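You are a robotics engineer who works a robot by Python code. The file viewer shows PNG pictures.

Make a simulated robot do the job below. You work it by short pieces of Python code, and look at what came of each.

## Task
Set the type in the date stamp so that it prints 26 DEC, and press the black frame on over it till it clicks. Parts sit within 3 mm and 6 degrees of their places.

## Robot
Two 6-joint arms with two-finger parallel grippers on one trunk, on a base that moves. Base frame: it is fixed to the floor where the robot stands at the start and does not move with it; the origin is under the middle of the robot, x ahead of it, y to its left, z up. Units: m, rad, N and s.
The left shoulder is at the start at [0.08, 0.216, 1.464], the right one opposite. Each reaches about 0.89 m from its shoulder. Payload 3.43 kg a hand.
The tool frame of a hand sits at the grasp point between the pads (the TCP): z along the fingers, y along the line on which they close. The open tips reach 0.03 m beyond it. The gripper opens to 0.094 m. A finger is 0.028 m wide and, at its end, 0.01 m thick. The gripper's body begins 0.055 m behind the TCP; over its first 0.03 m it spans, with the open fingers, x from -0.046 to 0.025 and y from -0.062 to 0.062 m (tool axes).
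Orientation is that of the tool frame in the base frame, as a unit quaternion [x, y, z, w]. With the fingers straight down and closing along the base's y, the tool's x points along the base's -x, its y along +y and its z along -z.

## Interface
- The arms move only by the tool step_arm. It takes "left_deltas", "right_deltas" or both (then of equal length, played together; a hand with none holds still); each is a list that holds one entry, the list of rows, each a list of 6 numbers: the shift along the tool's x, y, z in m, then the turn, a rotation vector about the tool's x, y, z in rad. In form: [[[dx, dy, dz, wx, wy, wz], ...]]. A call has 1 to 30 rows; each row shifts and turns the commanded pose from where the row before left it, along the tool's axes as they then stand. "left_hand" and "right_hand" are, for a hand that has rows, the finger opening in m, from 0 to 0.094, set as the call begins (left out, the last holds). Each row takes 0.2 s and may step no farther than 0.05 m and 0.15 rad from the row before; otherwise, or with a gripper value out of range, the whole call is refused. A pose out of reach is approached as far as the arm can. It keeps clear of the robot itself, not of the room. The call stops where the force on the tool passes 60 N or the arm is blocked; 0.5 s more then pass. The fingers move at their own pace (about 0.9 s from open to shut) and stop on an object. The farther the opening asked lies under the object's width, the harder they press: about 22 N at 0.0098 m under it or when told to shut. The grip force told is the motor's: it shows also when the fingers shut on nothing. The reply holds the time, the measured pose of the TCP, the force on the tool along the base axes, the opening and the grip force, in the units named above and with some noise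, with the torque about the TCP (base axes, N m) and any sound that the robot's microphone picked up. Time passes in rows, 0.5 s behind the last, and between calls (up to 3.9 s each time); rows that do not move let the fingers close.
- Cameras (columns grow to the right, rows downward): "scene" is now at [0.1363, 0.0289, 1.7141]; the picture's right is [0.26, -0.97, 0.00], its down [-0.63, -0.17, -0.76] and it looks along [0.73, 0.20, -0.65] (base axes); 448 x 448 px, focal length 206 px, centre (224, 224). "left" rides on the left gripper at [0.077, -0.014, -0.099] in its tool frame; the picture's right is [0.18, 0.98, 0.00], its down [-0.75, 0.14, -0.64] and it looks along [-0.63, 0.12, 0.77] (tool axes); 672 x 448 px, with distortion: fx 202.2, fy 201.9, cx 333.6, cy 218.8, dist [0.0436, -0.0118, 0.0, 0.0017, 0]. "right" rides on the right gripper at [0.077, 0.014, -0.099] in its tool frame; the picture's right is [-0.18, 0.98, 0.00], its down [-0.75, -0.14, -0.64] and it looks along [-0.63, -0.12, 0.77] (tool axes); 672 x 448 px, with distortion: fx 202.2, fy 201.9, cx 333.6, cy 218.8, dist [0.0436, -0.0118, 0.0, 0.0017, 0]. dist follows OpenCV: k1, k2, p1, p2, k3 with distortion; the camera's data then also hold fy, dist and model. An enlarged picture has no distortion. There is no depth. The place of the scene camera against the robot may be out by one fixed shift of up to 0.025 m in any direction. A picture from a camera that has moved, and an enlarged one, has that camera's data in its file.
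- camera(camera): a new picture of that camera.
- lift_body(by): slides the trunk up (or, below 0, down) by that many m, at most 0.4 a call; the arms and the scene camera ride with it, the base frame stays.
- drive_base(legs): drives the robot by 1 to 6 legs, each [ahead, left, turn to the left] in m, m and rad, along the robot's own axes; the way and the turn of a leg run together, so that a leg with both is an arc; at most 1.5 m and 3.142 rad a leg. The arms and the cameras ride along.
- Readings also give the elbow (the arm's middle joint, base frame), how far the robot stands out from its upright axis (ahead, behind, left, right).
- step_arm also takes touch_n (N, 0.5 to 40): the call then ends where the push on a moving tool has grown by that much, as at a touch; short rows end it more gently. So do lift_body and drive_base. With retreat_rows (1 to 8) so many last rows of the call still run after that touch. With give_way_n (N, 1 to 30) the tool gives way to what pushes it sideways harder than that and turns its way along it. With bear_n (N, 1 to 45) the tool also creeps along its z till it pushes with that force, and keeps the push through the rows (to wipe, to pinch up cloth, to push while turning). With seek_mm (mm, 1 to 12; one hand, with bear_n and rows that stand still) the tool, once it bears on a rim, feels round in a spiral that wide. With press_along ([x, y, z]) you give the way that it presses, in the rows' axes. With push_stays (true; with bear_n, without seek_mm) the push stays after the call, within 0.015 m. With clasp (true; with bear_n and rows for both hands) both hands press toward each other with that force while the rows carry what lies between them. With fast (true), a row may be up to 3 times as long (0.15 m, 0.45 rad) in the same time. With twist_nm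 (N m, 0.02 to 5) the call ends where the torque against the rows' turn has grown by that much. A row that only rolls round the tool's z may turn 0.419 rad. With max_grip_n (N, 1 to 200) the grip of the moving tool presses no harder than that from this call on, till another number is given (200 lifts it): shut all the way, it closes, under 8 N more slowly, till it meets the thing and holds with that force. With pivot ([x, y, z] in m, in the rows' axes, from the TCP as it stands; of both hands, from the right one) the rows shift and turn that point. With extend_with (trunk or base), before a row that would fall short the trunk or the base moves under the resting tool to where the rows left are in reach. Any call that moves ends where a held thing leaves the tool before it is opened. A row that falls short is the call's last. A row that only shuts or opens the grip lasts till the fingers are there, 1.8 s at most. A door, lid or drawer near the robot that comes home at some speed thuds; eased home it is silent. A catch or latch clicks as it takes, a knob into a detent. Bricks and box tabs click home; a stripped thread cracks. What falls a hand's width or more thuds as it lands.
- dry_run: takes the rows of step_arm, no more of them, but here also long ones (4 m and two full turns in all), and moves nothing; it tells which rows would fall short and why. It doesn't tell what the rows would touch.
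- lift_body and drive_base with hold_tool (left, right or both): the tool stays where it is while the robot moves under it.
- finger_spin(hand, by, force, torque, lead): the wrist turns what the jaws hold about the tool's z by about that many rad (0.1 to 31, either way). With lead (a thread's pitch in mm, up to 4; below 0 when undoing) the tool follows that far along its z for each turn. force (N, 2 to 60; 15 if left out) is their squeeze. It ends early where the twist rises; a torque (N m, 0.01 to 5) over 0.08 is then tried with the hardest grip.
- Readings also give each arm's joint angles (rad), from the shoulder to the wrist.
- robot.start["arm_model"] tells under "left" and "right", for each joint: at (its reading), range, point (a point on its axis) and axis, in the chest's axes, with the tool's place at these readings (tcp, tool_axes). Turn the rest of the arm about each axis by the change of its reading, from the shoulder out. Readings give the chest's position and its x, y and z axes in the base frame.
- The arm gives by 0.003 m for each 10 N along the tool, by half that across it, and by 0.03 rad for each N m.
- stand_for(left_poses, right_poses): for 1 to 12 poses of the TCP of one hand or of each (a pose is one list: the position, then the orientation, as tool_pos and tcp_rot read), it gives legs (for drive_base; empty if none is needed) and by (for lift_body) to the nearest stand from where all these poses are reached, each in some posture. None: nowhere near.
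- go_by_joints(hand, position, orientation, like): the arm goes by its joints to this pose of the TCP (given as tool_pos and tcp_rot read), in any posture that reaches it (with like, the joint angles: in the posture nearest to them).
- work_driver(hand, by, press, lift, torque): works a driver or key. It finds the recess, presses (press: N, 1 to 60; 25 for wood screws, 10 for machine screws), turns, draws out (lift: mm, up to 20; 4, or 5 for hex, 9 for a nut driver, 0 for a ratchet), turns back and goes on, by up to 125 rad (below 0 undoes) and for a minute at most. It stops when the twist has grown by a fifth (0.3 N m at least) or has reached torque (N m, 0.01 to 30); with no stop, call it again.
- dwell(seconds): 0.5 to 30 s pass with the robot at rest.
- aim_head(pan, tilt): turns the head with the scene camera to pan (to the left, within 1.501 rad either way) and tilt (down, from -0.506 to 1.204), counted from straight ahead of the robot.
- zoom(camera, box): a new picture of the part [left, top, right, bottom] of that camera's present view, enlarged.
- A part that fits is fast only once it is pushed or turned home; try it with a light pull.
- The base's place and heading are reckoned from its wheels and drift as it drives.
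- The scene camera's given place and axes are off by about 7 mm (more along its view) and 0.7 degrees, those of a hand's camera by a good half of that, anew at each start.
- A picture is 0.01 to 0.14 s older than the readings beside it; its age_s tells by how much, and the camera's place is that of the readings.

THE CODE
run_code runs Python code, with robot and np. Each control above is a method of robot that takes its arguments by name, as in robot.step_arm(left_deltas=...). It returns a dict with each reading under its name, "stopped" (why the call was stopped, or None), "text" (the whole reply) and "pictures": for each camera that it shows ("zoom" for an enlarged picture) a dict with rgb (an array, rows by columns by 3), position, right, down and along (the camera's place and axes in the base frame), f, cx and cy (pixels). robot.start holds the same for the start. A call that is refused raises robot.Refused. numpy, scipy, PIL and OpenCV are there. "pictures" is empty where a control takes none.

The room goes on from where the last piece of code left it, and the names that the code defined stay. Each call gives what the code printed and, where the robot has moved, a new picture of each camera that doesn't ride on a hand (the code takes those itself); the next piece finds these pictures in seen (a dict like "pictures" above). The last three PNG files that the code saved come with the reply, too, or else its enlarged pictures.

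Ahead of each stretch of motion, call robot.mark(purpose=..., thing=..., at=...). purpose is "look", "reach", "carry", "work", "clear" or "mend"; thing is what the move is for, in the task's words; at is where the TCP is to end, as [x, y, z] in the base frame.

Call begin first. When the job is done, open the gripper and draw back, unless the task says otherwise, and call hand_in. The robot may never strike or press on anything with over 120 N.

Request:
begin()

```text
The code runs in /workdir/runs/start0.
t: 0.0
left_tool_pos: [0.478, 0.4495, 1.0]
left_tcp_rot: [0.0, 1.0, 0.0, 0.0]
left_contact_force: [-0.1, 0.3, 0.3]
left_moment: [-0.03, -0.01, -0.03]
left_opening: 0.0937
left_grip_force: 0.1
left_joint angles: [0.531, 0.323, 0.0, 1.593, 0.0, -1.916, -0.531]
left_elbow: [0.2082, 0.2936, 1.1324]
right_tool_pos: [0.4537, -0.074, 0.9983]
right_tcp_rot: [0.0, 1.0, 0.0, 0.001]
right_contact_force: [0.4, 0.7, -0.1]
right_moment: [0.01, 0.04, 0.01]
right_opening: 0.0942
right_grip_force: 0.0
right_joint angles: [-0.361, 0.159, 0.0, 1.82, 0.0, -1.981, 0.361]
right_elbow: [0.165, -0.1826, 1.1094]
trunk travel left (down, up): [-0.796, 0.044]
robot x, y, heading: [-0.0043, -0.0066, 0.002]
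stands out: [0.53, 0.332, 0.512, 0.306]
chest position: [0.0004, 0.0002, 1.4647]
chest axes: [[1.0, 0.0, -0.0002], [0.0, 1.0, -0.0001], [0.0002, 0.0001, 1.0]]
head pan, tilt: [0.265, 0.709]
at 0 s; pictures: scene
```

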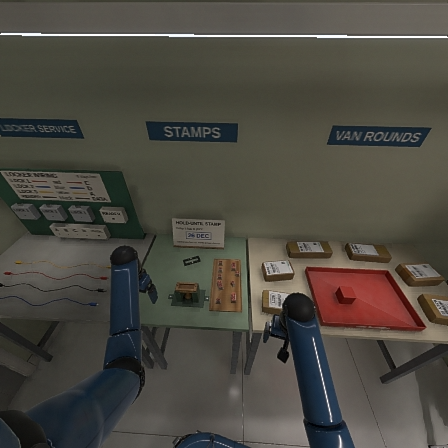

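```python
from PIL import Image
import json
def save(p,name):
    Image.fromarray(p['rgb']).save(name)
print({k:(v if k not in('pictures','arm_model') else None) for k,v in robot.start.items()})
print(robot.start['arm_model'])
z1=robot.zoom(camera='scene',box=[140,210,260,330])['pictures']['zoom']
save(z1,'z1.png')
z2=robot.zoom(camera='scene',box=[165,205,235,275])['pictures']['zoom']
save(z2,'z2.png')
z3=robot.zoom(camera='scene',box=[165,248,245,328])['pictures']['zoom']
save(z3,'z3.png')
print({k:v for k,v in z1.items() if k!='rgb'}, z1['rgb'].shape)
```

```text
{'stopped': None, 'text': 't: 0.0\nleft_tool_pos: [0.478, 0.4495, 1.0]\nleft_tcp_rot: [0.0, 1.0, 0.0, 0.0]\nleft_contact_force: [-0.1, 0.3, 0.3]\nleft_moment: [-0.03, -0.01, -0.03]\nleft_opening: 0.0937\nleft_grip_force: 0.1\nleft_joint angles: [0.531, 0.323, 0.0, 1.593, 0.0, -1.916, -0.531]\nleft_elbow: [0.2082, 0.2936, 1.1324]\nright_tool_pos: [0.4537, -0.074, 0.9983]\nright_tcp_rot: [0.0, 1.0, 0.0, 0.001]\nright_contact_force: [0.4, 0.7, -0.1]\nright_moment: [0.01, 0.04, 0.01]\nright_opening: 0.0942\nright_grip_force: 0.0\nright_joint angles: [-0.361, 0.159, 0.0, 1.82, 0.0, -1.981, 0.361]\nright_elbow: [0.165, -0.1826, 1.1094]\ntrunk travel left (down, up): [-0.796, 0.044]\nrobot x, y, heading: [-0.0043, -0.0066, 0.002]\nstands out: [0.53, 0.332, 0.512, 0.306]\nchest position: [0.0004, 0.0002, 1.4647]\nchest axes: [[1.0, 0.0, -0.0002], [0.0, 1.0, -0.0001], [0.0002, 0.0001, 1.0]]\nhead pan, tilt: [0.265, 0.709]', 't': 0.0, 'left_tool_pos': [0.478, 0.4495, 1.0], 'left_tcp_rot': [0.0, 1.0, 0.0, 0.0], 'left_contact_force': [-0.1, 0.3, 0.3], 'left_moment': [-0.03, -0.01, -0.03], 'left_opening': 0.0937, 'left_grip_force': 0.1, 'left_joint angles': [0.531, 0.323, 0.0, 1.593, 0.0, -1.916, -0.531], 'left_elbow': [0.2082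, 0.2936, 1.1324], 'right_tool_pos': [0.4537, -0.074, 0.9983], 'right_tcp_rot': [0.0, 1.0, 0.0, 0.001], 'right_contact_force': [0.4, 0.7, -0.1], 'right_moment': [0.01, 0.04, 0.01], 'right_opening': 0.0942, 'right_grip_force': 0.0, 'right_joint angles': [-0.361, 0.159, 0.0, 1.82, 0.0, -1.981, 0.361], 'right_elbow': [0.165, -0.1826, 1.1094], 'trunk travel left (down, up)': [-0.796, 0.044], 'robot x, y, heading': [-0.0043, -0.0066, 0.002], 'stands out': [0.53, 0.332, 0.512, 0.306], 'chest position': [0.0004, 0.0002, 1.4647], 'chest axes': [[1.0, 0.0, -0.0002], [0.0, 1.0, -0.0001], [0.0002, 0.0001, 1.0]], 'head pan, tilt': [0.265, 0.709], 'pictures': None, 'arm_model': None}
{'left': {'at': [0.53128, 0.32289, 0.0, 1.59296, 0.0, -1.91585, -0.53128], 'range': [[-1.8675, 1.8675], [-1.15192, 2.16421], [0.0, 0.0], [0.03491, 2.56563], [-2.86234, 2.86234], [-2.00713, 2.00713], [-3.00197, 3.00197]], 'point': [[0.0797, 0.2155, 0.1021], [0.0797, 0.2155, 0.0002], [0.1095, 0.233, -0.1029], [0.2092, 0.2916, -0.3317], [0.3024, 0.3464, -0.3321], [0.4776, 0.4494, -0.259], [0.4776, 0.4494, -0.329]], 'axis': [[-0.0002, -0.0001, 1.0], [0.5067, -0.8621, 0.0], [0.0, 0.0, 0.0], [0.5067, -0.8621, 0.0], [-0.8112, -0.4768, -0.3386], [0.5067, -0.8621, 0.0], [-0.0002, -0.0001, 1.0]], 'slides': [False, False, False, False, False, False, False], 'tcp': [0.4776, 0.4494, -0.464], 'tool_axes': [[-1.0, 0.0, -0.0002], [0.0, 1.0, 0.0001], [0.0002, 0.0001, -1.0]]}, 'right': {'at': [-0.36059, 0.15952, 0.0, 1.8209, 0.0, -1.98043, 0.36059], 'range': [[-1.8675, 1.8675], [-1.15192, 2.16421], [0.0, 0.0], [0.03491, 2.56563], [-2.86234, 2.86234], [-2.00713, 2.00713], [-3.00197, 3.00197]], 'point': [[0.0797, -0.2158, 0.1021], [0.0797, -0.2157, 0.0002], [0.0959, -0.2096, -0.1071], [0.1678, -0.1825, -0.3517], [0.2689, -0.1444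, -0.3452], [0.4542, -0.0745, -0.2591], [0.4542, -0.0745, -0.3291]], 'axis': [[0.0002, 0.0001, -1.0], [0.3529, -0.9357, 0.0], [0.0, 0.0, 0.0], [0.3529, -0.9357, 0.0], [0.8582, 0.3236, 0.3985], [0.3529, -0.9357, 0.0001], [0.0002, 0.0, -1.0]], 'slides': [False, False, False, False, False, False, False], 'tcp': [0.4542, -0.0745, -0.4641], 'tool_axes': [[-1.0, -0.0001, -0.0002], [-0.0001, 1.0, 0.0], [0.0002, 0.0, -1.0]]}}
{'position': array([0.1363, 0.0289, 1.7141]), 'right': array([ 0.2618, -0.9651,  0.    ]), 'down': array([-0.6279, -0.1703, -0.7595]), 'along': array([ 0.733 ,  0.1988, -0.6506]), 'f': 768.9, 'cx': 313.6, 'cy': 52.3, 'age_s': 0.113} (448, 448, 3)
at 0 s; pictures: z1.png, z2.png, z3.png
```

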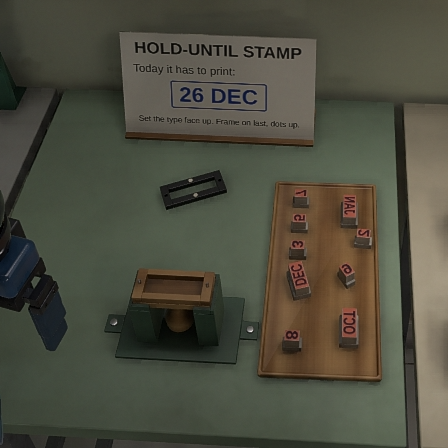

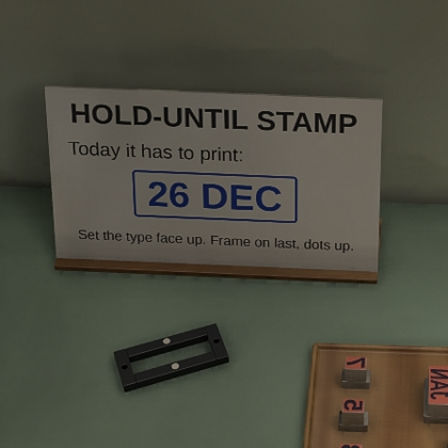

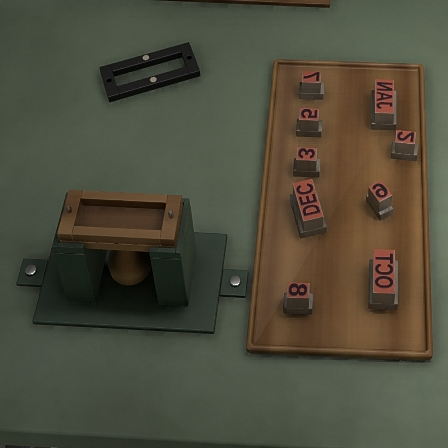

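```python
def up(p,name,s=2):
    im=Image.fromarray(p['rgb']); im.resize((im.width*s,im.height*s),Image.LANCZOS).save(name)
za=robot.zoom(camera='scene',box=[207,256,245,294])['pictures']['zoom']
up(za,'z1.png')
zb=robot.zoom(camera='scene',box=[168,274,208,314])['pictures']['zoom']
up(zb,'z2.png')
L0=robot.camera(camera='left')['pictures']['left']
R0=robot.camera(camera='right')['pictures']['right']
Image.fromarray(np.vstack([L0['rgb'],R0['rgb']])).save('z3.png')
print({k:v for k,v in L0.items() if k!='rgb'})
```

```text
{'position': array([0.3997, 0.4348, 1.0986]), 'right': array([-1.857e-01,  9.826e-01,  3.000e-04]), 'down': array([0.7538, 0.1423, 0.6414]), 'along': array([ 0.6303,  0.1194, -0.7671]), 'f': 202.2, 'cx': 333.6, 'cy': 218.8, 'fy': 201.9, 'dist': array([ 0.0436, -0.0118,  0.    ,  0.0017,  0.    ]), 'model': 'radial', 'age_s': 0.09}
at 0 s; pictures: z1.png, z2.png, z3.png
```

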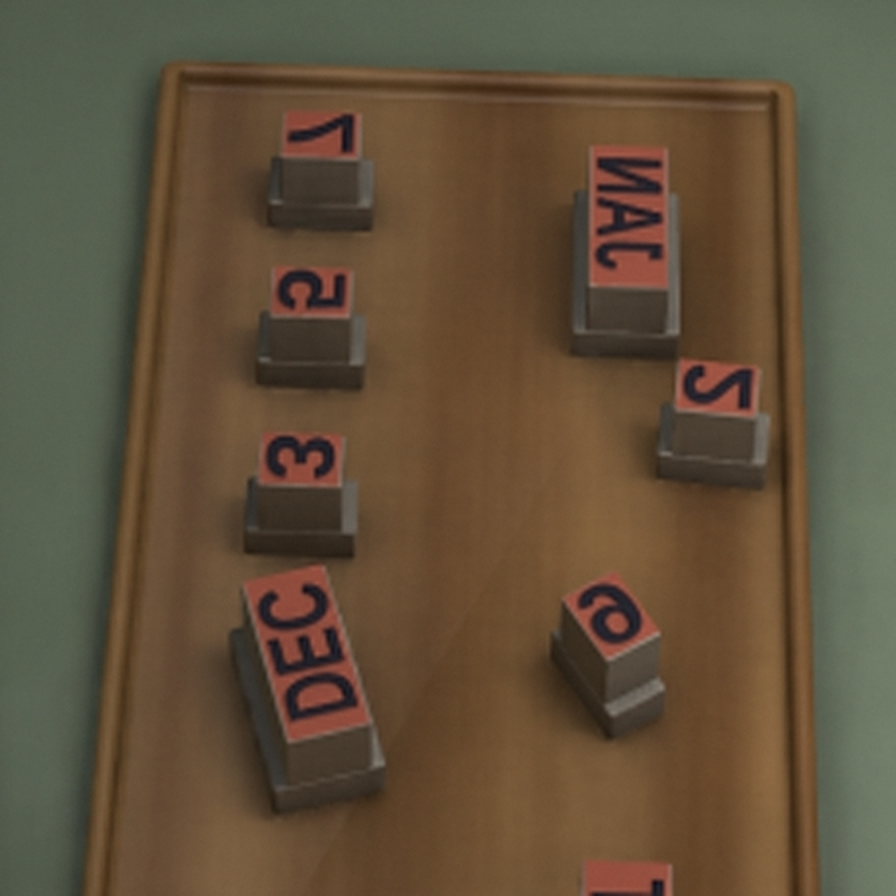

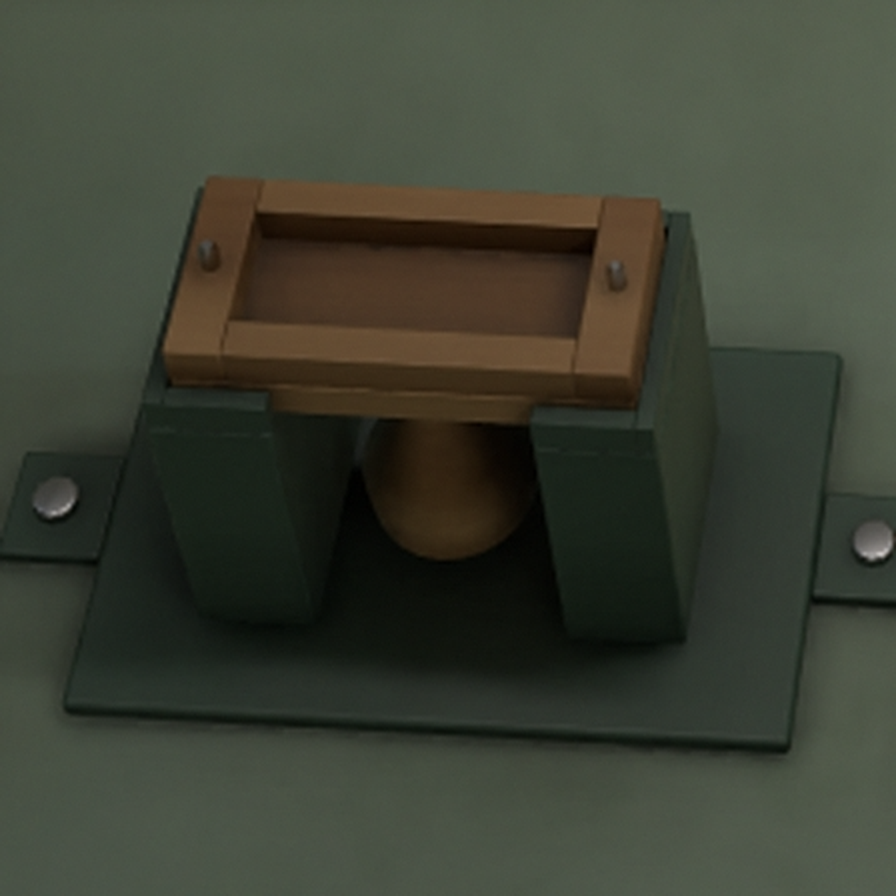

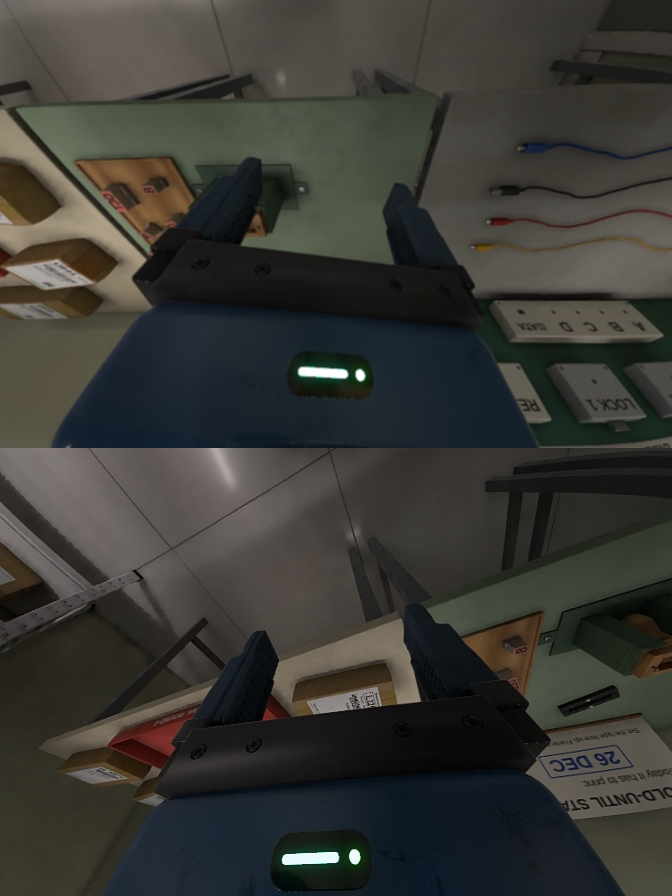

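```python
import cv2
from scipy.spatial.transform import Rotation as Rot
def ray(p,u,v):
    if 'dist' in p and p['dist'] is not None:
        K=np.array([[p['f'],0,p['cx']],[0,p.get('fy',p['f']),p['cy']],[0,0,1]])
        x,y=cv2.undistortPoints(np.array([[[u,v]]],float),K,np.array(p['dist']))[0,0]
    else:
        x=(u-p['cx'])/p['f']; y=(v-p['cy'])/p.get('fy',p['f'])
    d=x*np.array(p['right'])+y*np.array(p['down'])+np.array(p['along'])
    return np.array(p['position']),d/np.linalg.norm(d)
def onz(p,u,v,z):
    o,d=ray(p,u,v); return o+d*(z-o[2])/d[2]
def tri(rs):
    A=np.zeros((3,3));b=np.zeros(3)
    for o,d in rs:
        M=np.eye(3)-np.outer(d,d);A+=M;b+=M@o
    X=np.linalg.solve(A,b)
    return X,[float(np.linalg.norm(np.cross(X-o,d))) for o,d in rs]
def proj(p,X):
    X=np.atleast_2d(X)-np.array(p['position'])
    c=np.stack([X@np.array(p['right']),X@np.array(p['down']),X@np.array(p['along'])],1)
    if 'dist' in p and p['dist'] is not None:
        K=np.array([[p['f'],0,p['cx']],[0,p.get('fy',p['f']),p['cy']],[0,0,1]])
        return cv2.projectPoints(c,np.zeros(3),np.zeros(3),K,np.array(p['dist']))[0][:,0]
    return np.stack([p['cx']+p['f']*c[:,0]/c[:,2],p['cy']+p.get('fy',p['f'])*c[:,1]/c[:,2]],1)
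zl0=robot.zoom(camera='left',box=[70,130,210,270])['pictures']['zoom']
zl1=robot.zoom(camera='left',box=[185,130,325,270])['pictures']['zoom']
zr0=robot.zoom(camera='right',box=[490,110,672,292])['pictures']['zoom']
up(zl0,'z1.png');up(zl1,'z2.png');up(zr0,'z3.png')
for z in (zl0,zl1,zr0): print({k:v for k,v in z.items() if k!='rgb'}, z['rgb'].shape)
```

```text
{'position': array([0.3997, 0.4348, 1.0986]), 'right': array([-1.857e-01,  9.826e-01,  3.000e-04]), 'down': array([0.7538, 0.1423, 0.6414]), 'along': array([ 0.6303,  0.1194, -0.7671]), 'f': 657.4, 'cx': 948.2, 'cy': 283.7, 'age_s': 0.09} (448, 672, 3)
{'position': array([0.3997, 0.4348, 1.0986]), 'right': array([-1.857e-01,  9.826e-01,  3.000e-04]), 'down': array([0.7538, 0.1423, 0.6414]), 'along': array([ 0.6303,  0.1194, -0.7671]), 'f': 650.0, 'cx': 584.7, 'cy': 283.6, 'age_s': 0.09} (448, 672, 3)
{'position': array([ 0.3778, -0.0617,  1.0993]), 'right': array([ 1.849e-01,  9.827e-01, -2.000e-04]), 'down': array([ 0.7538, -0.1417,  0.6417]), 'along': array([ 0.6306, -0.1188, -0.767 ]), 'f': 511.4, 'cx': -250.0, 'cy': 267.3, 'age_s': 0.103} (448, 672, 3)
at 0 s; pictures: z1.png, z2.png, z3.png
```

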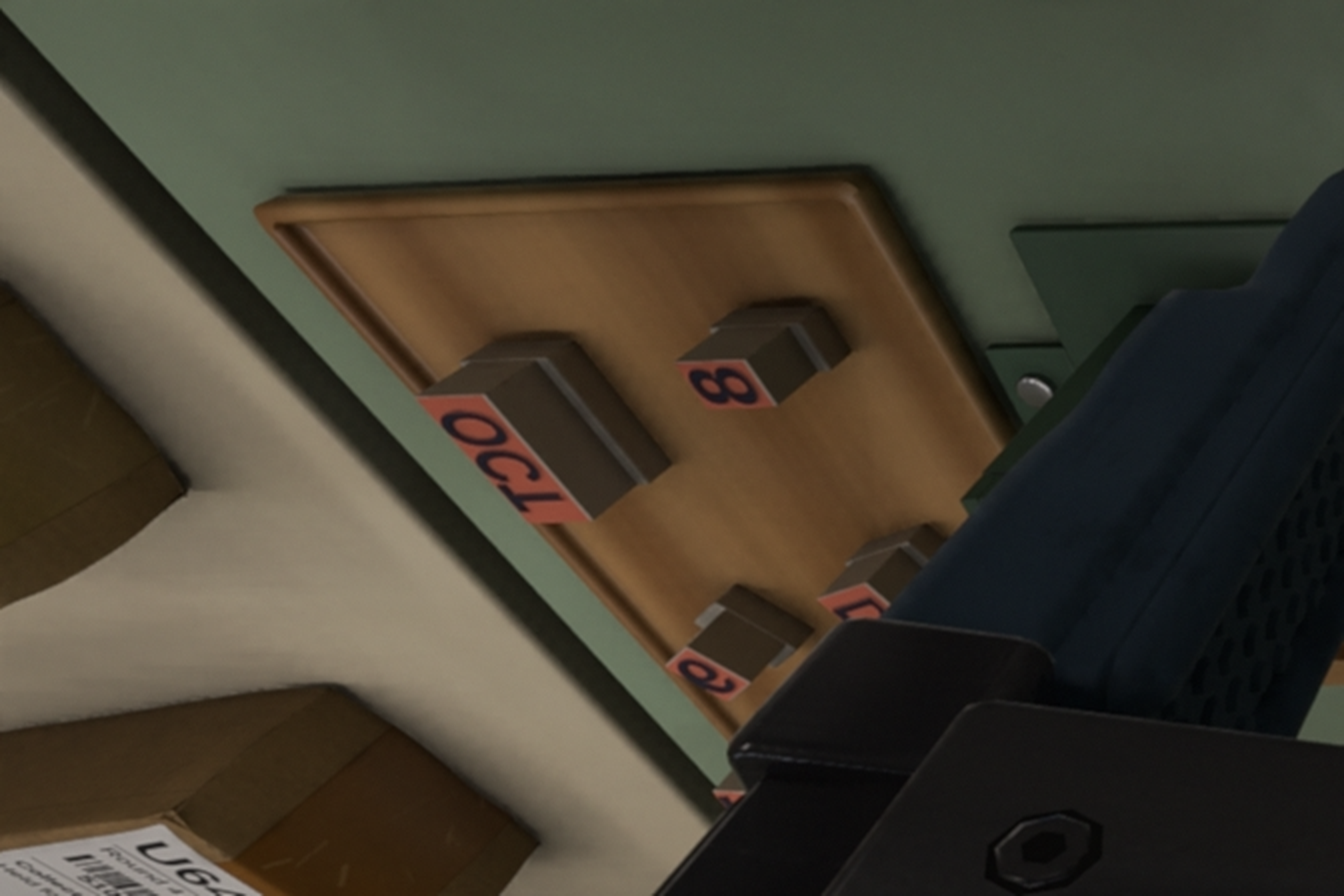

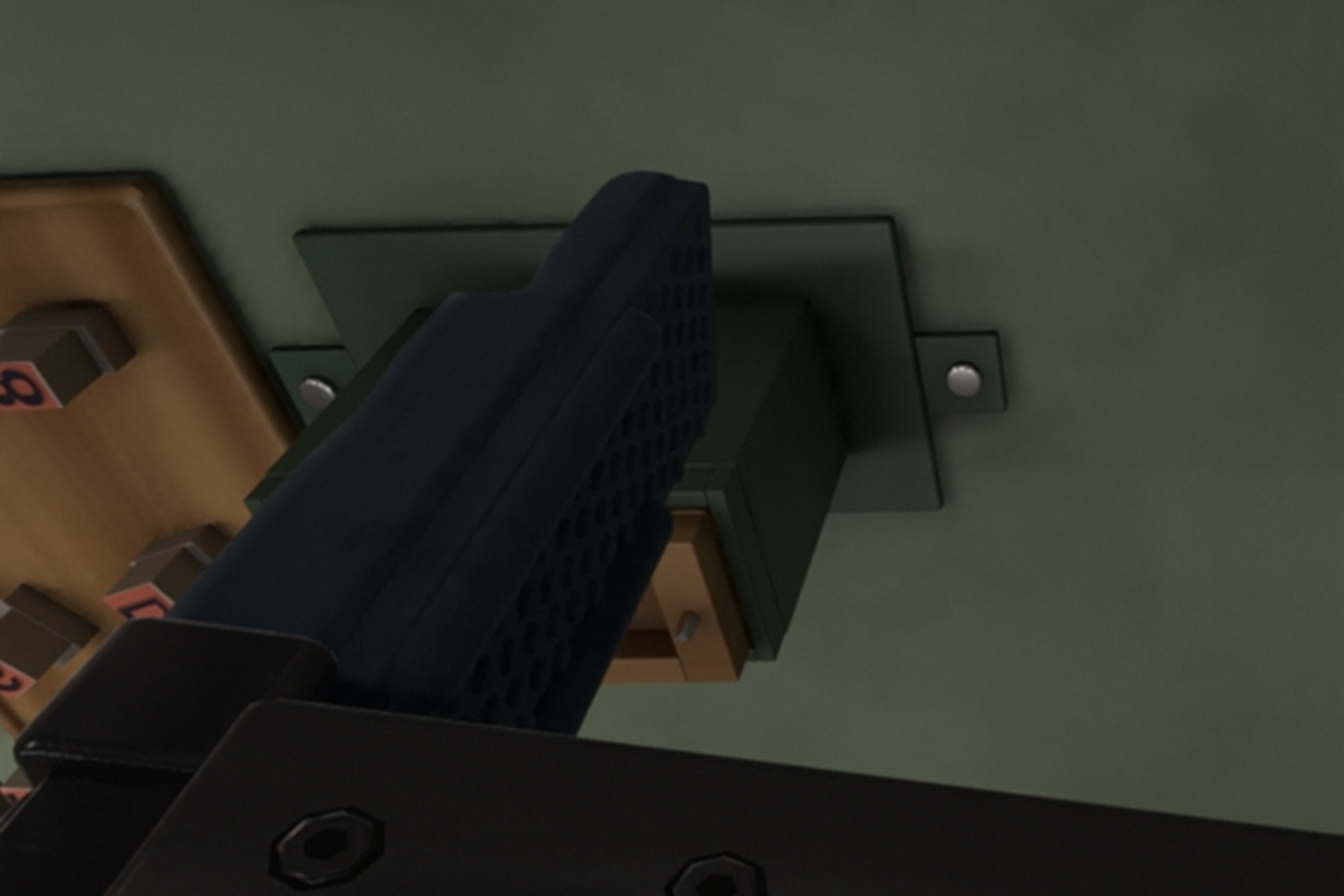

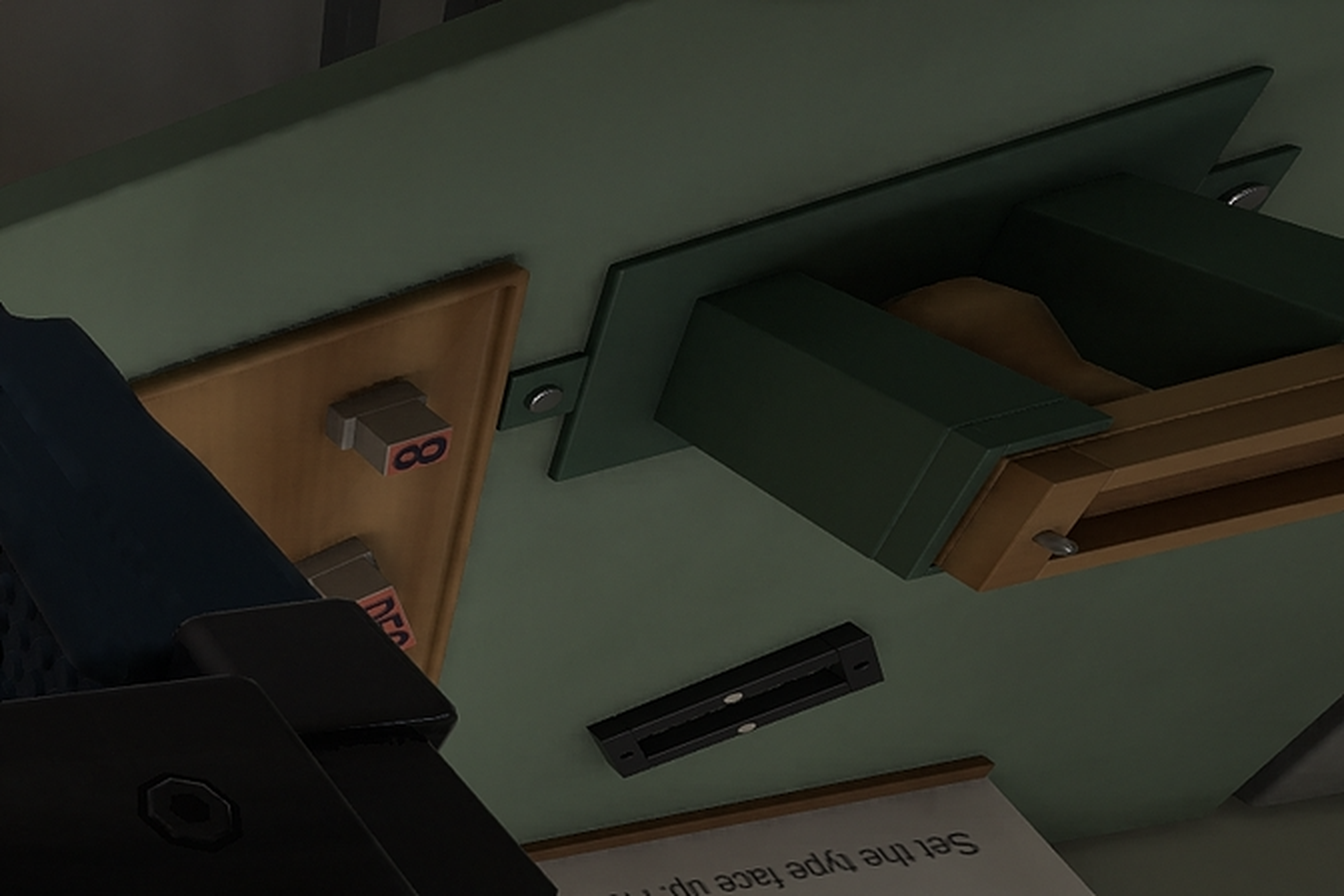

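```python
np.set_printoptions(precision=4,suppress=True,linewidth=150)
pts={
'screwR':[(z3,235,281),(zl0,1035/2,390/2),(zr0,544/2,399/2)],
'screwL':[(z3,30,270),(zl1,964/2,380/2),(zr0,1247/2,197/2)],
'plateNR':[(zb,790/2,746/2),(zl1,295/2,234/2),(zr0,622/2,270/2)],
'plateNL':[(zb,65/2,707/2),(zl1,890/2,220/2),(zr0,1273/2,69/2)],
'plateFR':[(zb,842/2,353/2),(zr0,560/2,479/2)],
'woodFR':[(zb,660/2,200/2),(zr0,980/2,590/2)],
'woodNR':[(zb,642/2,376/2),(zr0,1056/2,484/2)],
'woodFL':[(zb,207/2,177/2),(zl1,738/2,680/2)],
'woodNL':[(zb,164/2,351/2),(zl1,692/2,543/2)],
'8NL':[(z3,287,298),(zl0,745/2,359/2),(zr0,452/2,428/2)],
'8NR':[(z3,309,298),(zl0,678/2,361/2),(zr0,391/2,446/2)],
'DEC_NL':[(za,288/2,742/2),(zl0,868/2,583/2),(zr0,391/2,586/2)],
'dotN':[(z3,153,79),(zr0,732/2,698/2)],
'dotF':[(z3,146,57),(zr0,746/2,728/2)],
}
for k,v in pts.items():
    X,e=tri([ray(*a) for a in v]); s=''
    if len(v)==3: s=tri([ray(*a) for a in v[1:]])
    print(k,X,np.round(e,4),s)
```

```text
screwR [0.6205 0.2461 0.8053] [0.0068 0.0032 0.0043] (array([0.6238, 0.2482, 0.8062]), [0.0010998163843655825, 0.0010998163843656402])
screwL [0.5821 0.4155 0.8081] [0.0059 0.0032 0.0028] (array([0.5854, 0.4158, 0.8084]), [0.00029574707321144533, 0.0002957470732111742])
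plateNR [0.5747 0.2493 0.8032] [0.0081 0.0038 0.0049] (array([0.5781, 0.2521, 0.8047]), [0.0009906455650744253, 0.0009906455650744279])
plateNL [0.5423 0.3937 0.8053] [0.0072 0.0036 0.0037] (array([0.5458, 0.3944, 0.8063]), [8.709446491798068e-05, 8.709446491797238e-05])
plateFR [0.6521 0.2605 0.8144] [0.0027 0.0027] 
woodFR [0.6252 0.2845 0.9031] [0.0031 0.0031] 
woodNR [0.586  0.2732 0.9052] [0.0033 0.0033] 
woodFL [0.6075 0.3796 0.8999] [0.0029 0.0029] 
woodNL [0.5704 0.3715 0.8988] [0.0039 0.0039] 
8NL [0.6056 0.1955 0.8294] [0.0081 0.0039 0.0052] (array([0.6091, 0.1985, 0.8307]), [0.001427805596600629, 0.001427805596600821])
8NR [0.6099 0.1788 0.829 ] [0.0081 0.0039 0.0054] (array([0.6131, 0.1824, 0.8304]), [0.001595251675644665, 0.001595251675644663])
DEC_NL [0.6763 0.2021 0.8291] [0.0067 0.0034 0.0045] (array([0.6794, 0.2048, 0.83  ]), [0.0016048030866917834, 0.0016048030866917824])
dotN [0.7956 0.3881 0.8123] [0.002 0.002] 
dotF [0.8196 0.4056 0.8122] [0.0015 0.0015]
at 0 s; pictures: none, as the robot has not moved
```

```python
S0=robot.start['pictures']['scene']
def quat(psi):
    return (Rot.from_euler('z',psi)*Rot.from_quat([0,1,0,0])).as_quat()
for n,(p,u,v,z) in {'2':(za,718/2,387/2,.83),'6':(za,611/2,615/2,.83),'DEC':(za,307/2,654/2,.83),'frame':(z3,150,69,.81),'edgeL':(z1,0,428,.80),'edgeR':(z1,403,440,.80),'legfoot':(S0,234,369,0),'legfoot2':(S0,248,372,0),'legfoot3':(S0,163,368,0)}.items():
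    print(n,onz(p,u,v,z))
d=np.radians
poses=[[0.80,0.14,0.845,*quat(d(13))],[0.725,0.15,0.845,*quat(d(-42))],[0.70,0.21,0.845,*quat(d(-150))],[0.815,0.40,0.835,*quat(d(-57))],[0.605,0.33,0.97,*quat(d(-77))],[0.605,0.33,0.92,*quat(d(-77))]]
r=robot.stand_for(left_poses=[[float(x) for x in p] for p in poses]); print(r['text'])
zz=robot.zoom(camera='scene',box=[110,248,310,448])['pictures']['zoom']; up(zz,'z1.png')
zz2=robot.zoom(camera='right',box=[300,0,672,248])['pictures']['zoom']; up(zz2,'z2.png')
```

```text
2 [0.7787 0.131  0.83  ]
6 [0.7162 0.1403 0.83  ]
DEC [0.6904 0.1995 0.83  ]
frame [0.8062 0.3973 0.81  ]
edgeL [0.4221 0.4845 0.8   ]
edgeR [0.5315 0.0295 0.8   ]
legfoot [0.5752 0.0752 0.    ]
legfoot2 [ 0.5835 -0.0228  0.    ]
legfoot3 [0.45   0.5592 0.    ]
legs: [[0.225, 0.0, 0.0], [0.0, 0.0, -0.524]]
by: 0.0
at 0 s; pictures: scene, z1.png, z2.png
```

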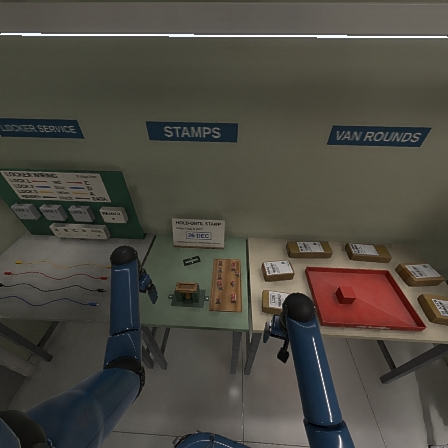

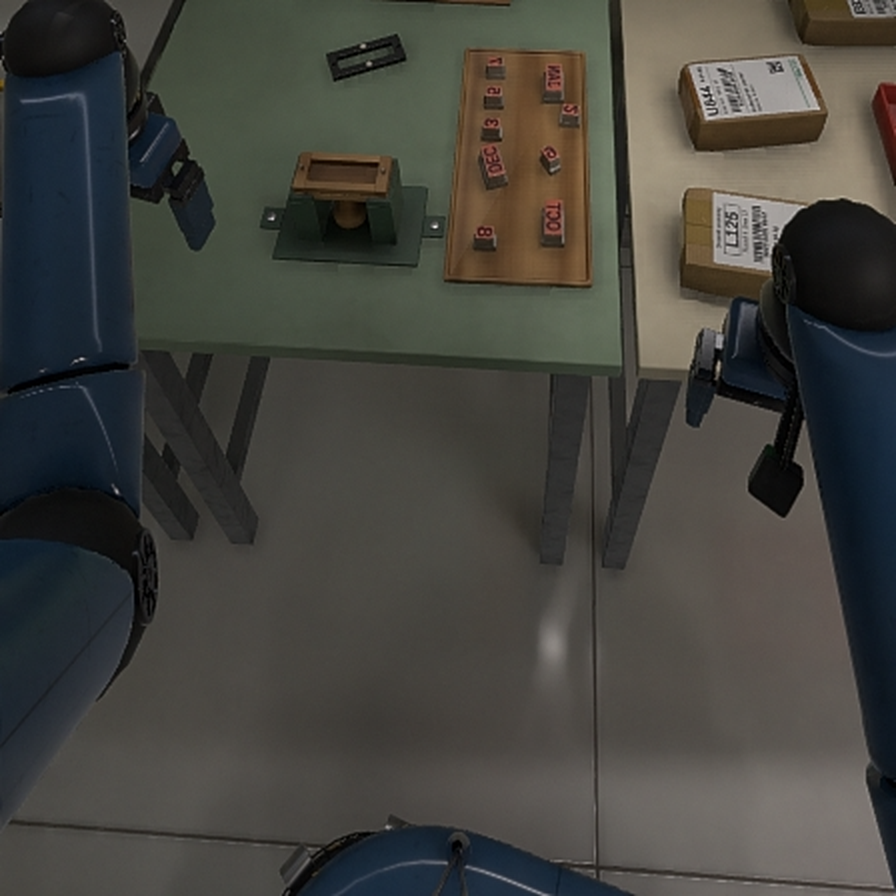

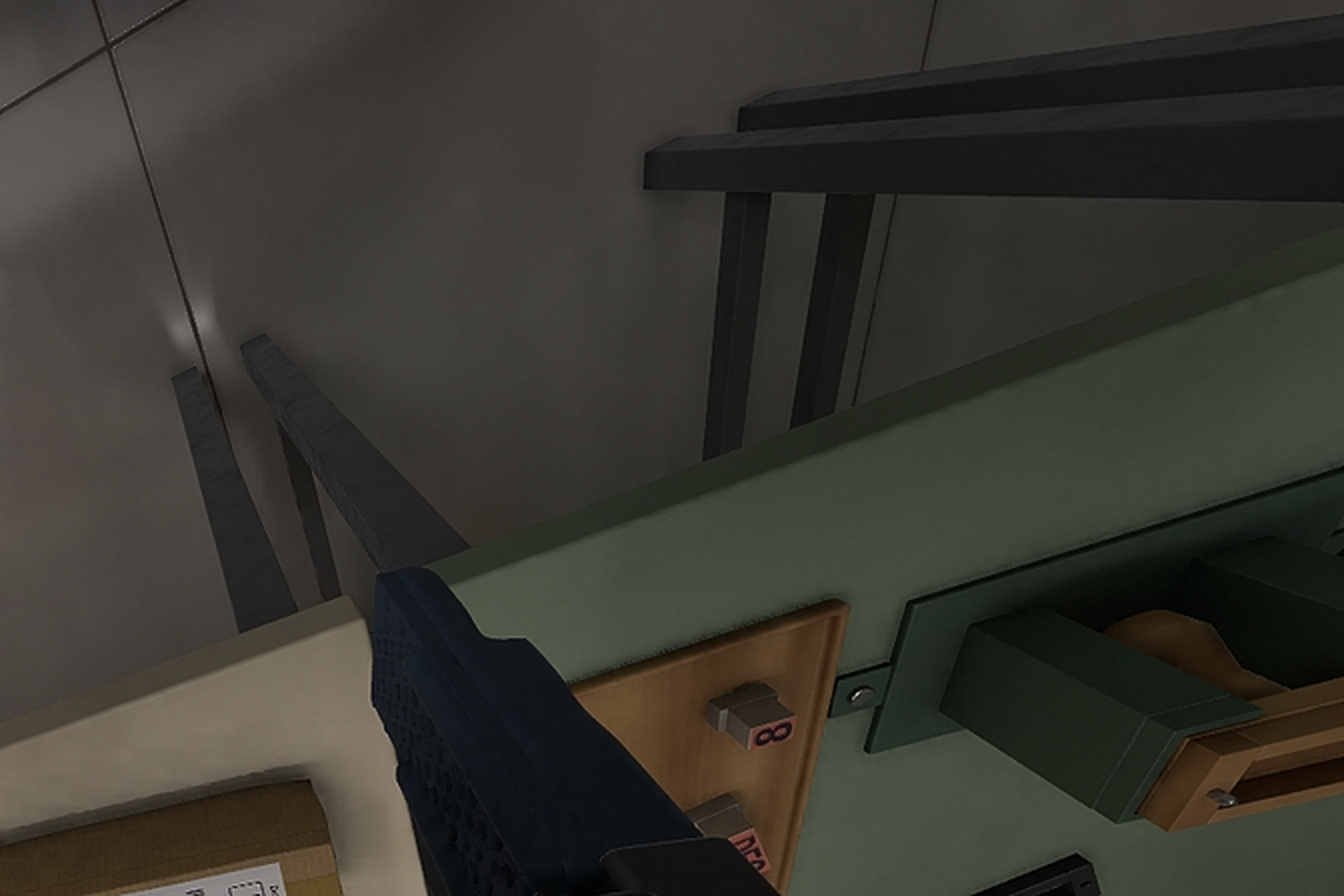

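```python
th=-0.30; tgt=np.array([0.215,0.06])
c,s=np.cos(-th/2),np.sin(-th/2)
leg=np.array([[c,-s],[s,c]])@tgt/np.sinc(th/2/np.pi)
robot.mark(purpose='reach',thing='type 2',at=[0.805,0.348,1.0])
r=robot.drive_base(legs=[[float(leg[0]),float(leg[1]),th]])
print(r['text'])
last=r
c1=robot.camera(camera='left'); print(c1['text'])
L1=c1['pictures']['left']; up(L1,'z1.png')
R1=robot.camera(camera='right')['pictures']['right']; up(R1,'z2.png')
```

```text
t: 2.7
left_tool_pos: [0.8038, 0.3518, 1.0005]
left_tcp_rot: [0.147, 0.989, 0.0, 0.001]
left_contact_force: [0.8, -0.6, 0.7]
left_moment: [0.0, -0.03, 0.0]
left_opening: 0.0937
left_grip_force: 0.2
left_joint angles: [0.531, 0.323, 0.0, 1.593, 0.0, -1.916, -0.531]
left_elbow: [0.503, 0.2788, 1.1328]
right_tool_pos: [0.631, -0.1413, 0.9996]
right_tcp_rot: [0.146, 0.989, 0.0, 0.0]
right_contact_force: [0.6, 0.4, -0.1]
right_moment: [-0.02, -0.05, 0.0]
right_opening: 0.0942
right_grip_force: 0.2
right_joint angles: [-0.361, 0.161, 0.0, 1.819, 0.0, -1.979, 0.361]
right_elbow: [0.3282, -0.1623, 1.1123]
trunk travel left (down, up): [-0.796, 0.044]
robot x, y, heading: [0.2165, 0.0627, -0.295]
stands out: [0.529, 0.38, 0.511, 0.355]
chest position: [0.2169, 0.0605, 1.4631]
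chest axes: [[0.9571, -0.2897, 0.0009], [0.2897, 0.9571, 0.0003], [-0.001, 0.0, 1.0]]
head pan, tilt: [0.265, 0.709]
taken
at 3 s; pictures: scene, z1.png, z2.png
```

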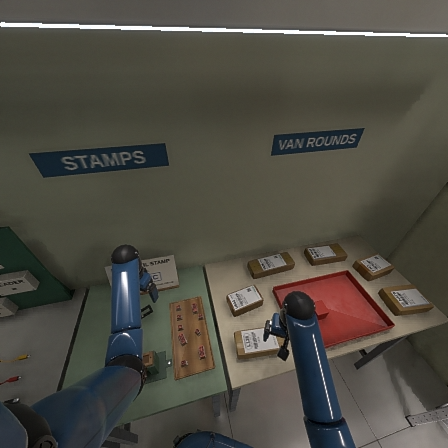

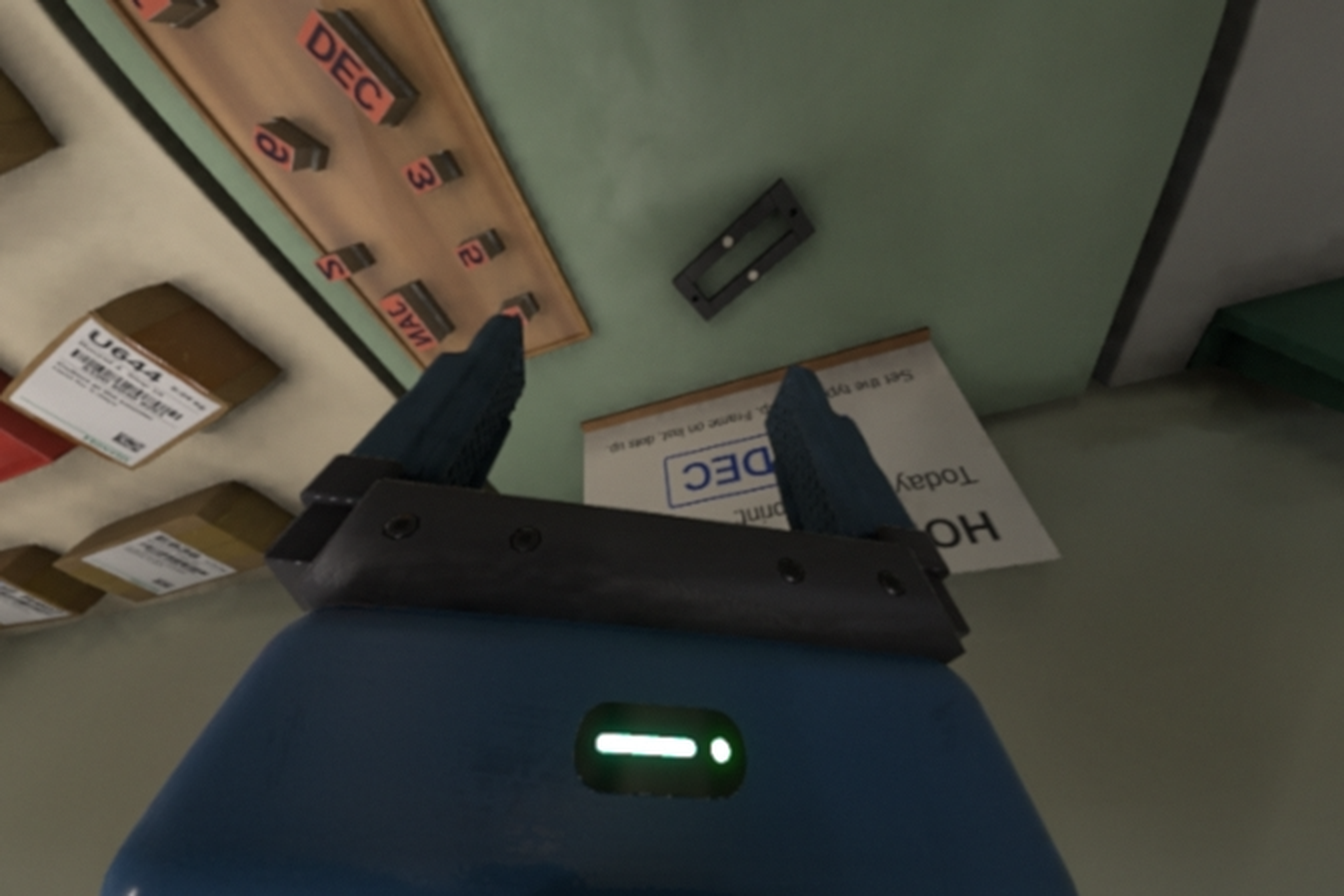

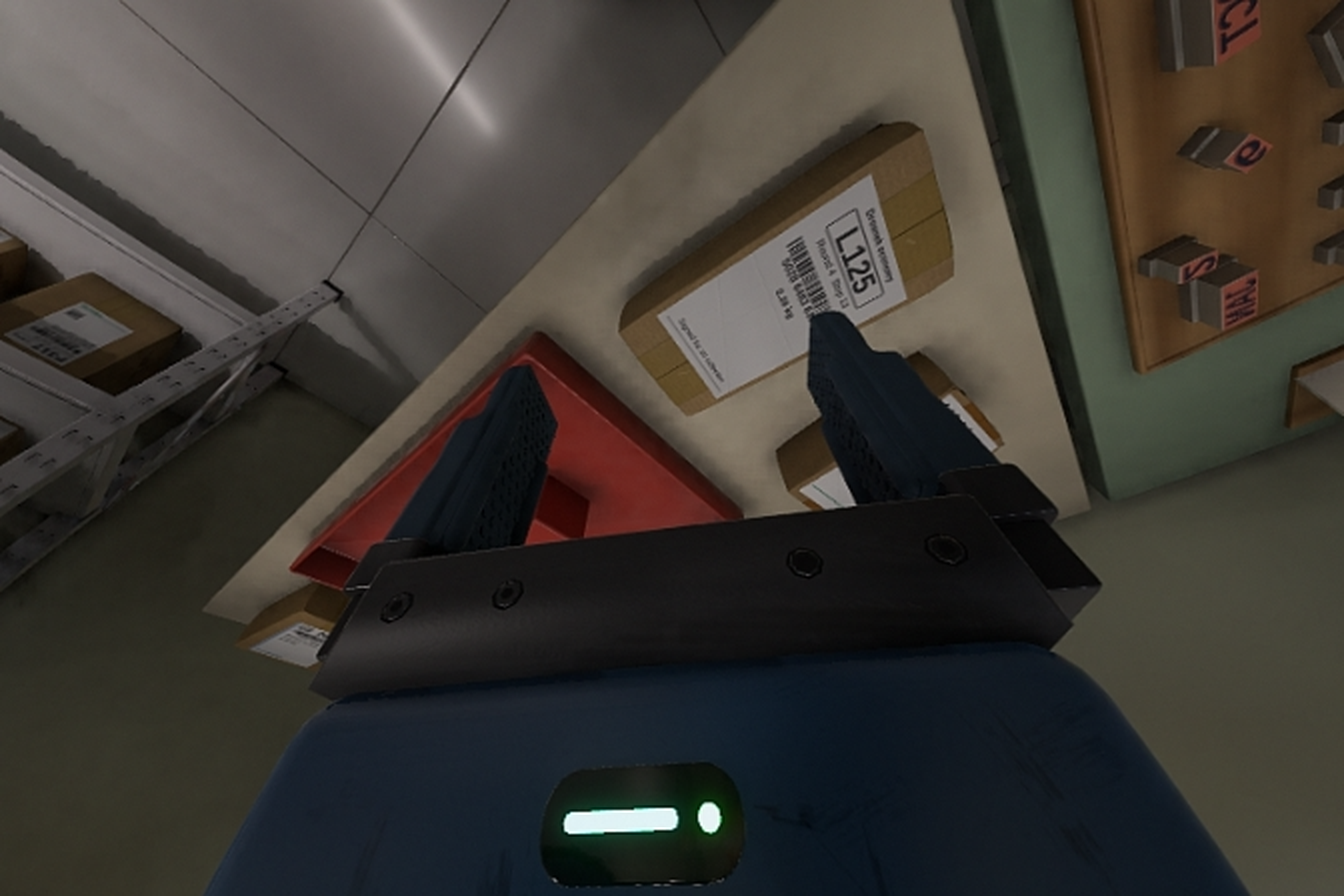

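```python
print(c1.keys())
def zoomat(cam,X,w=112,base=None):
    if base is None: base=robot.camera(camera=cam)['pictures'][cam]
    H,W=base['rgb'].shape[:2]
    u,v=proj(base,np.array(X,float))[0]; h=w*H/W
    l=min(max(u-w/2,0),W-w); t=min(max(v-h/2,0),H-h)
    return robot.zoom(camera=cam,box=[float(l),float(t),float(l+w),float(t+h)])['pictures']['zoom']
P={'2':onz(L1,333/2,268/2,.83),'6':onz(L1,274/2,144/2,.83),'DEC':onz(L1,346/2,68/2,.83),'3':onz(L1,421/2,175/2,.83),'5':onz(L1,472/2,254/2,.83),'JAN':onz(L1,409/2,321/2,.83)}
print(P)
Pf=onz(L1,742/2,255/2,.81);print(Pf)
V={}
V['L1']={k:zoomat('left',X,base=L1) for k,X in P.items()}
V['L1']['frame']=zoomat('left',Pf,w=130,base=L1)
V['R1']={k:zoomat('right',P[k],base=R1) for k in ('2','6','JAN')}
S1=robot.camera(camera='scene')['pictures']['scene']
V['S1']={k:zoomat('scene',P[k],w=40,base=S1) for k in P}
def mosaic(ps,name,cols=2):
    ims=[p['rgb'] if isinstance(p,dict) else p for p in ps]
    h=max(i.shape[0] for i in ims);w=max(i.shape[1] for i in ims);rows=-(-len(ims)//cols)
    M=np.zeros((rows*h,cols*w,3),np.uint8)
    for n,i in enumerate(ims): M[n//cols*h:n//cols*h+i.shape[0],n%cols*w:n%cols*w+i.shape[1]]=i
    Image.fromarray(M).save(name)
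mosaic([V['L1'][k] for k in ('2','6','DEC','frame')],'z1.png')
mosaic([V['R1']['2'],V['R1']['6'],V['S1']['2'],V['S1']['6']],'z2.png')
for k,p in V['L1'].items(): print(k,p['position'],p['along'],p['f'])
```

```text
dict_keys(['stopped', 'text', 'taken', 'pictures'])
{'2': array([0.7892, 0.1417, 0.83  ]), '6': array([0.7268, 0.1513, 0.83  ]), 'DEC': array([0.7025, 0.2073, 0.83  ]), '3': array([0.7472, 0.2213, 0.83  ]), '5': array([0.7893, 0.2318, 0.83  ]), 'JAN': array([0.8271, 0.1705, 0.83  ])}
[0.8134 0.4023 0.81  ]
2 [0.7264 0.3612 1.0996] [ 0.6383 -0.0688 -0.7667] 1229.5
6 [0.7264 0.3612 1.0996] [ 0.6383 -0.0688 -0.7667] 1248.6
DEC [0.7264 0.3612 1.0996] [ 0.6383 -0.0688 -0.7667] 1252.6
3 [0.7264 0.3612 1.0996] [ 0.6383 -0.0688 -0.7667] 1239.8
5 [0.7264 0.3612 1.0996] [ 0.6383 -0.0688 -0.7667] 1229.5
JAN [0.7264 0.3612 1.0996] [ 0.6383 -0.0688 -0.7667] 1223.8
frame [0.7264 0.3612 1.0996] [ 0.6383 -0.0688 -0.7667] 1058.0
at 3 s; pictures: z1.png, z2.png
```

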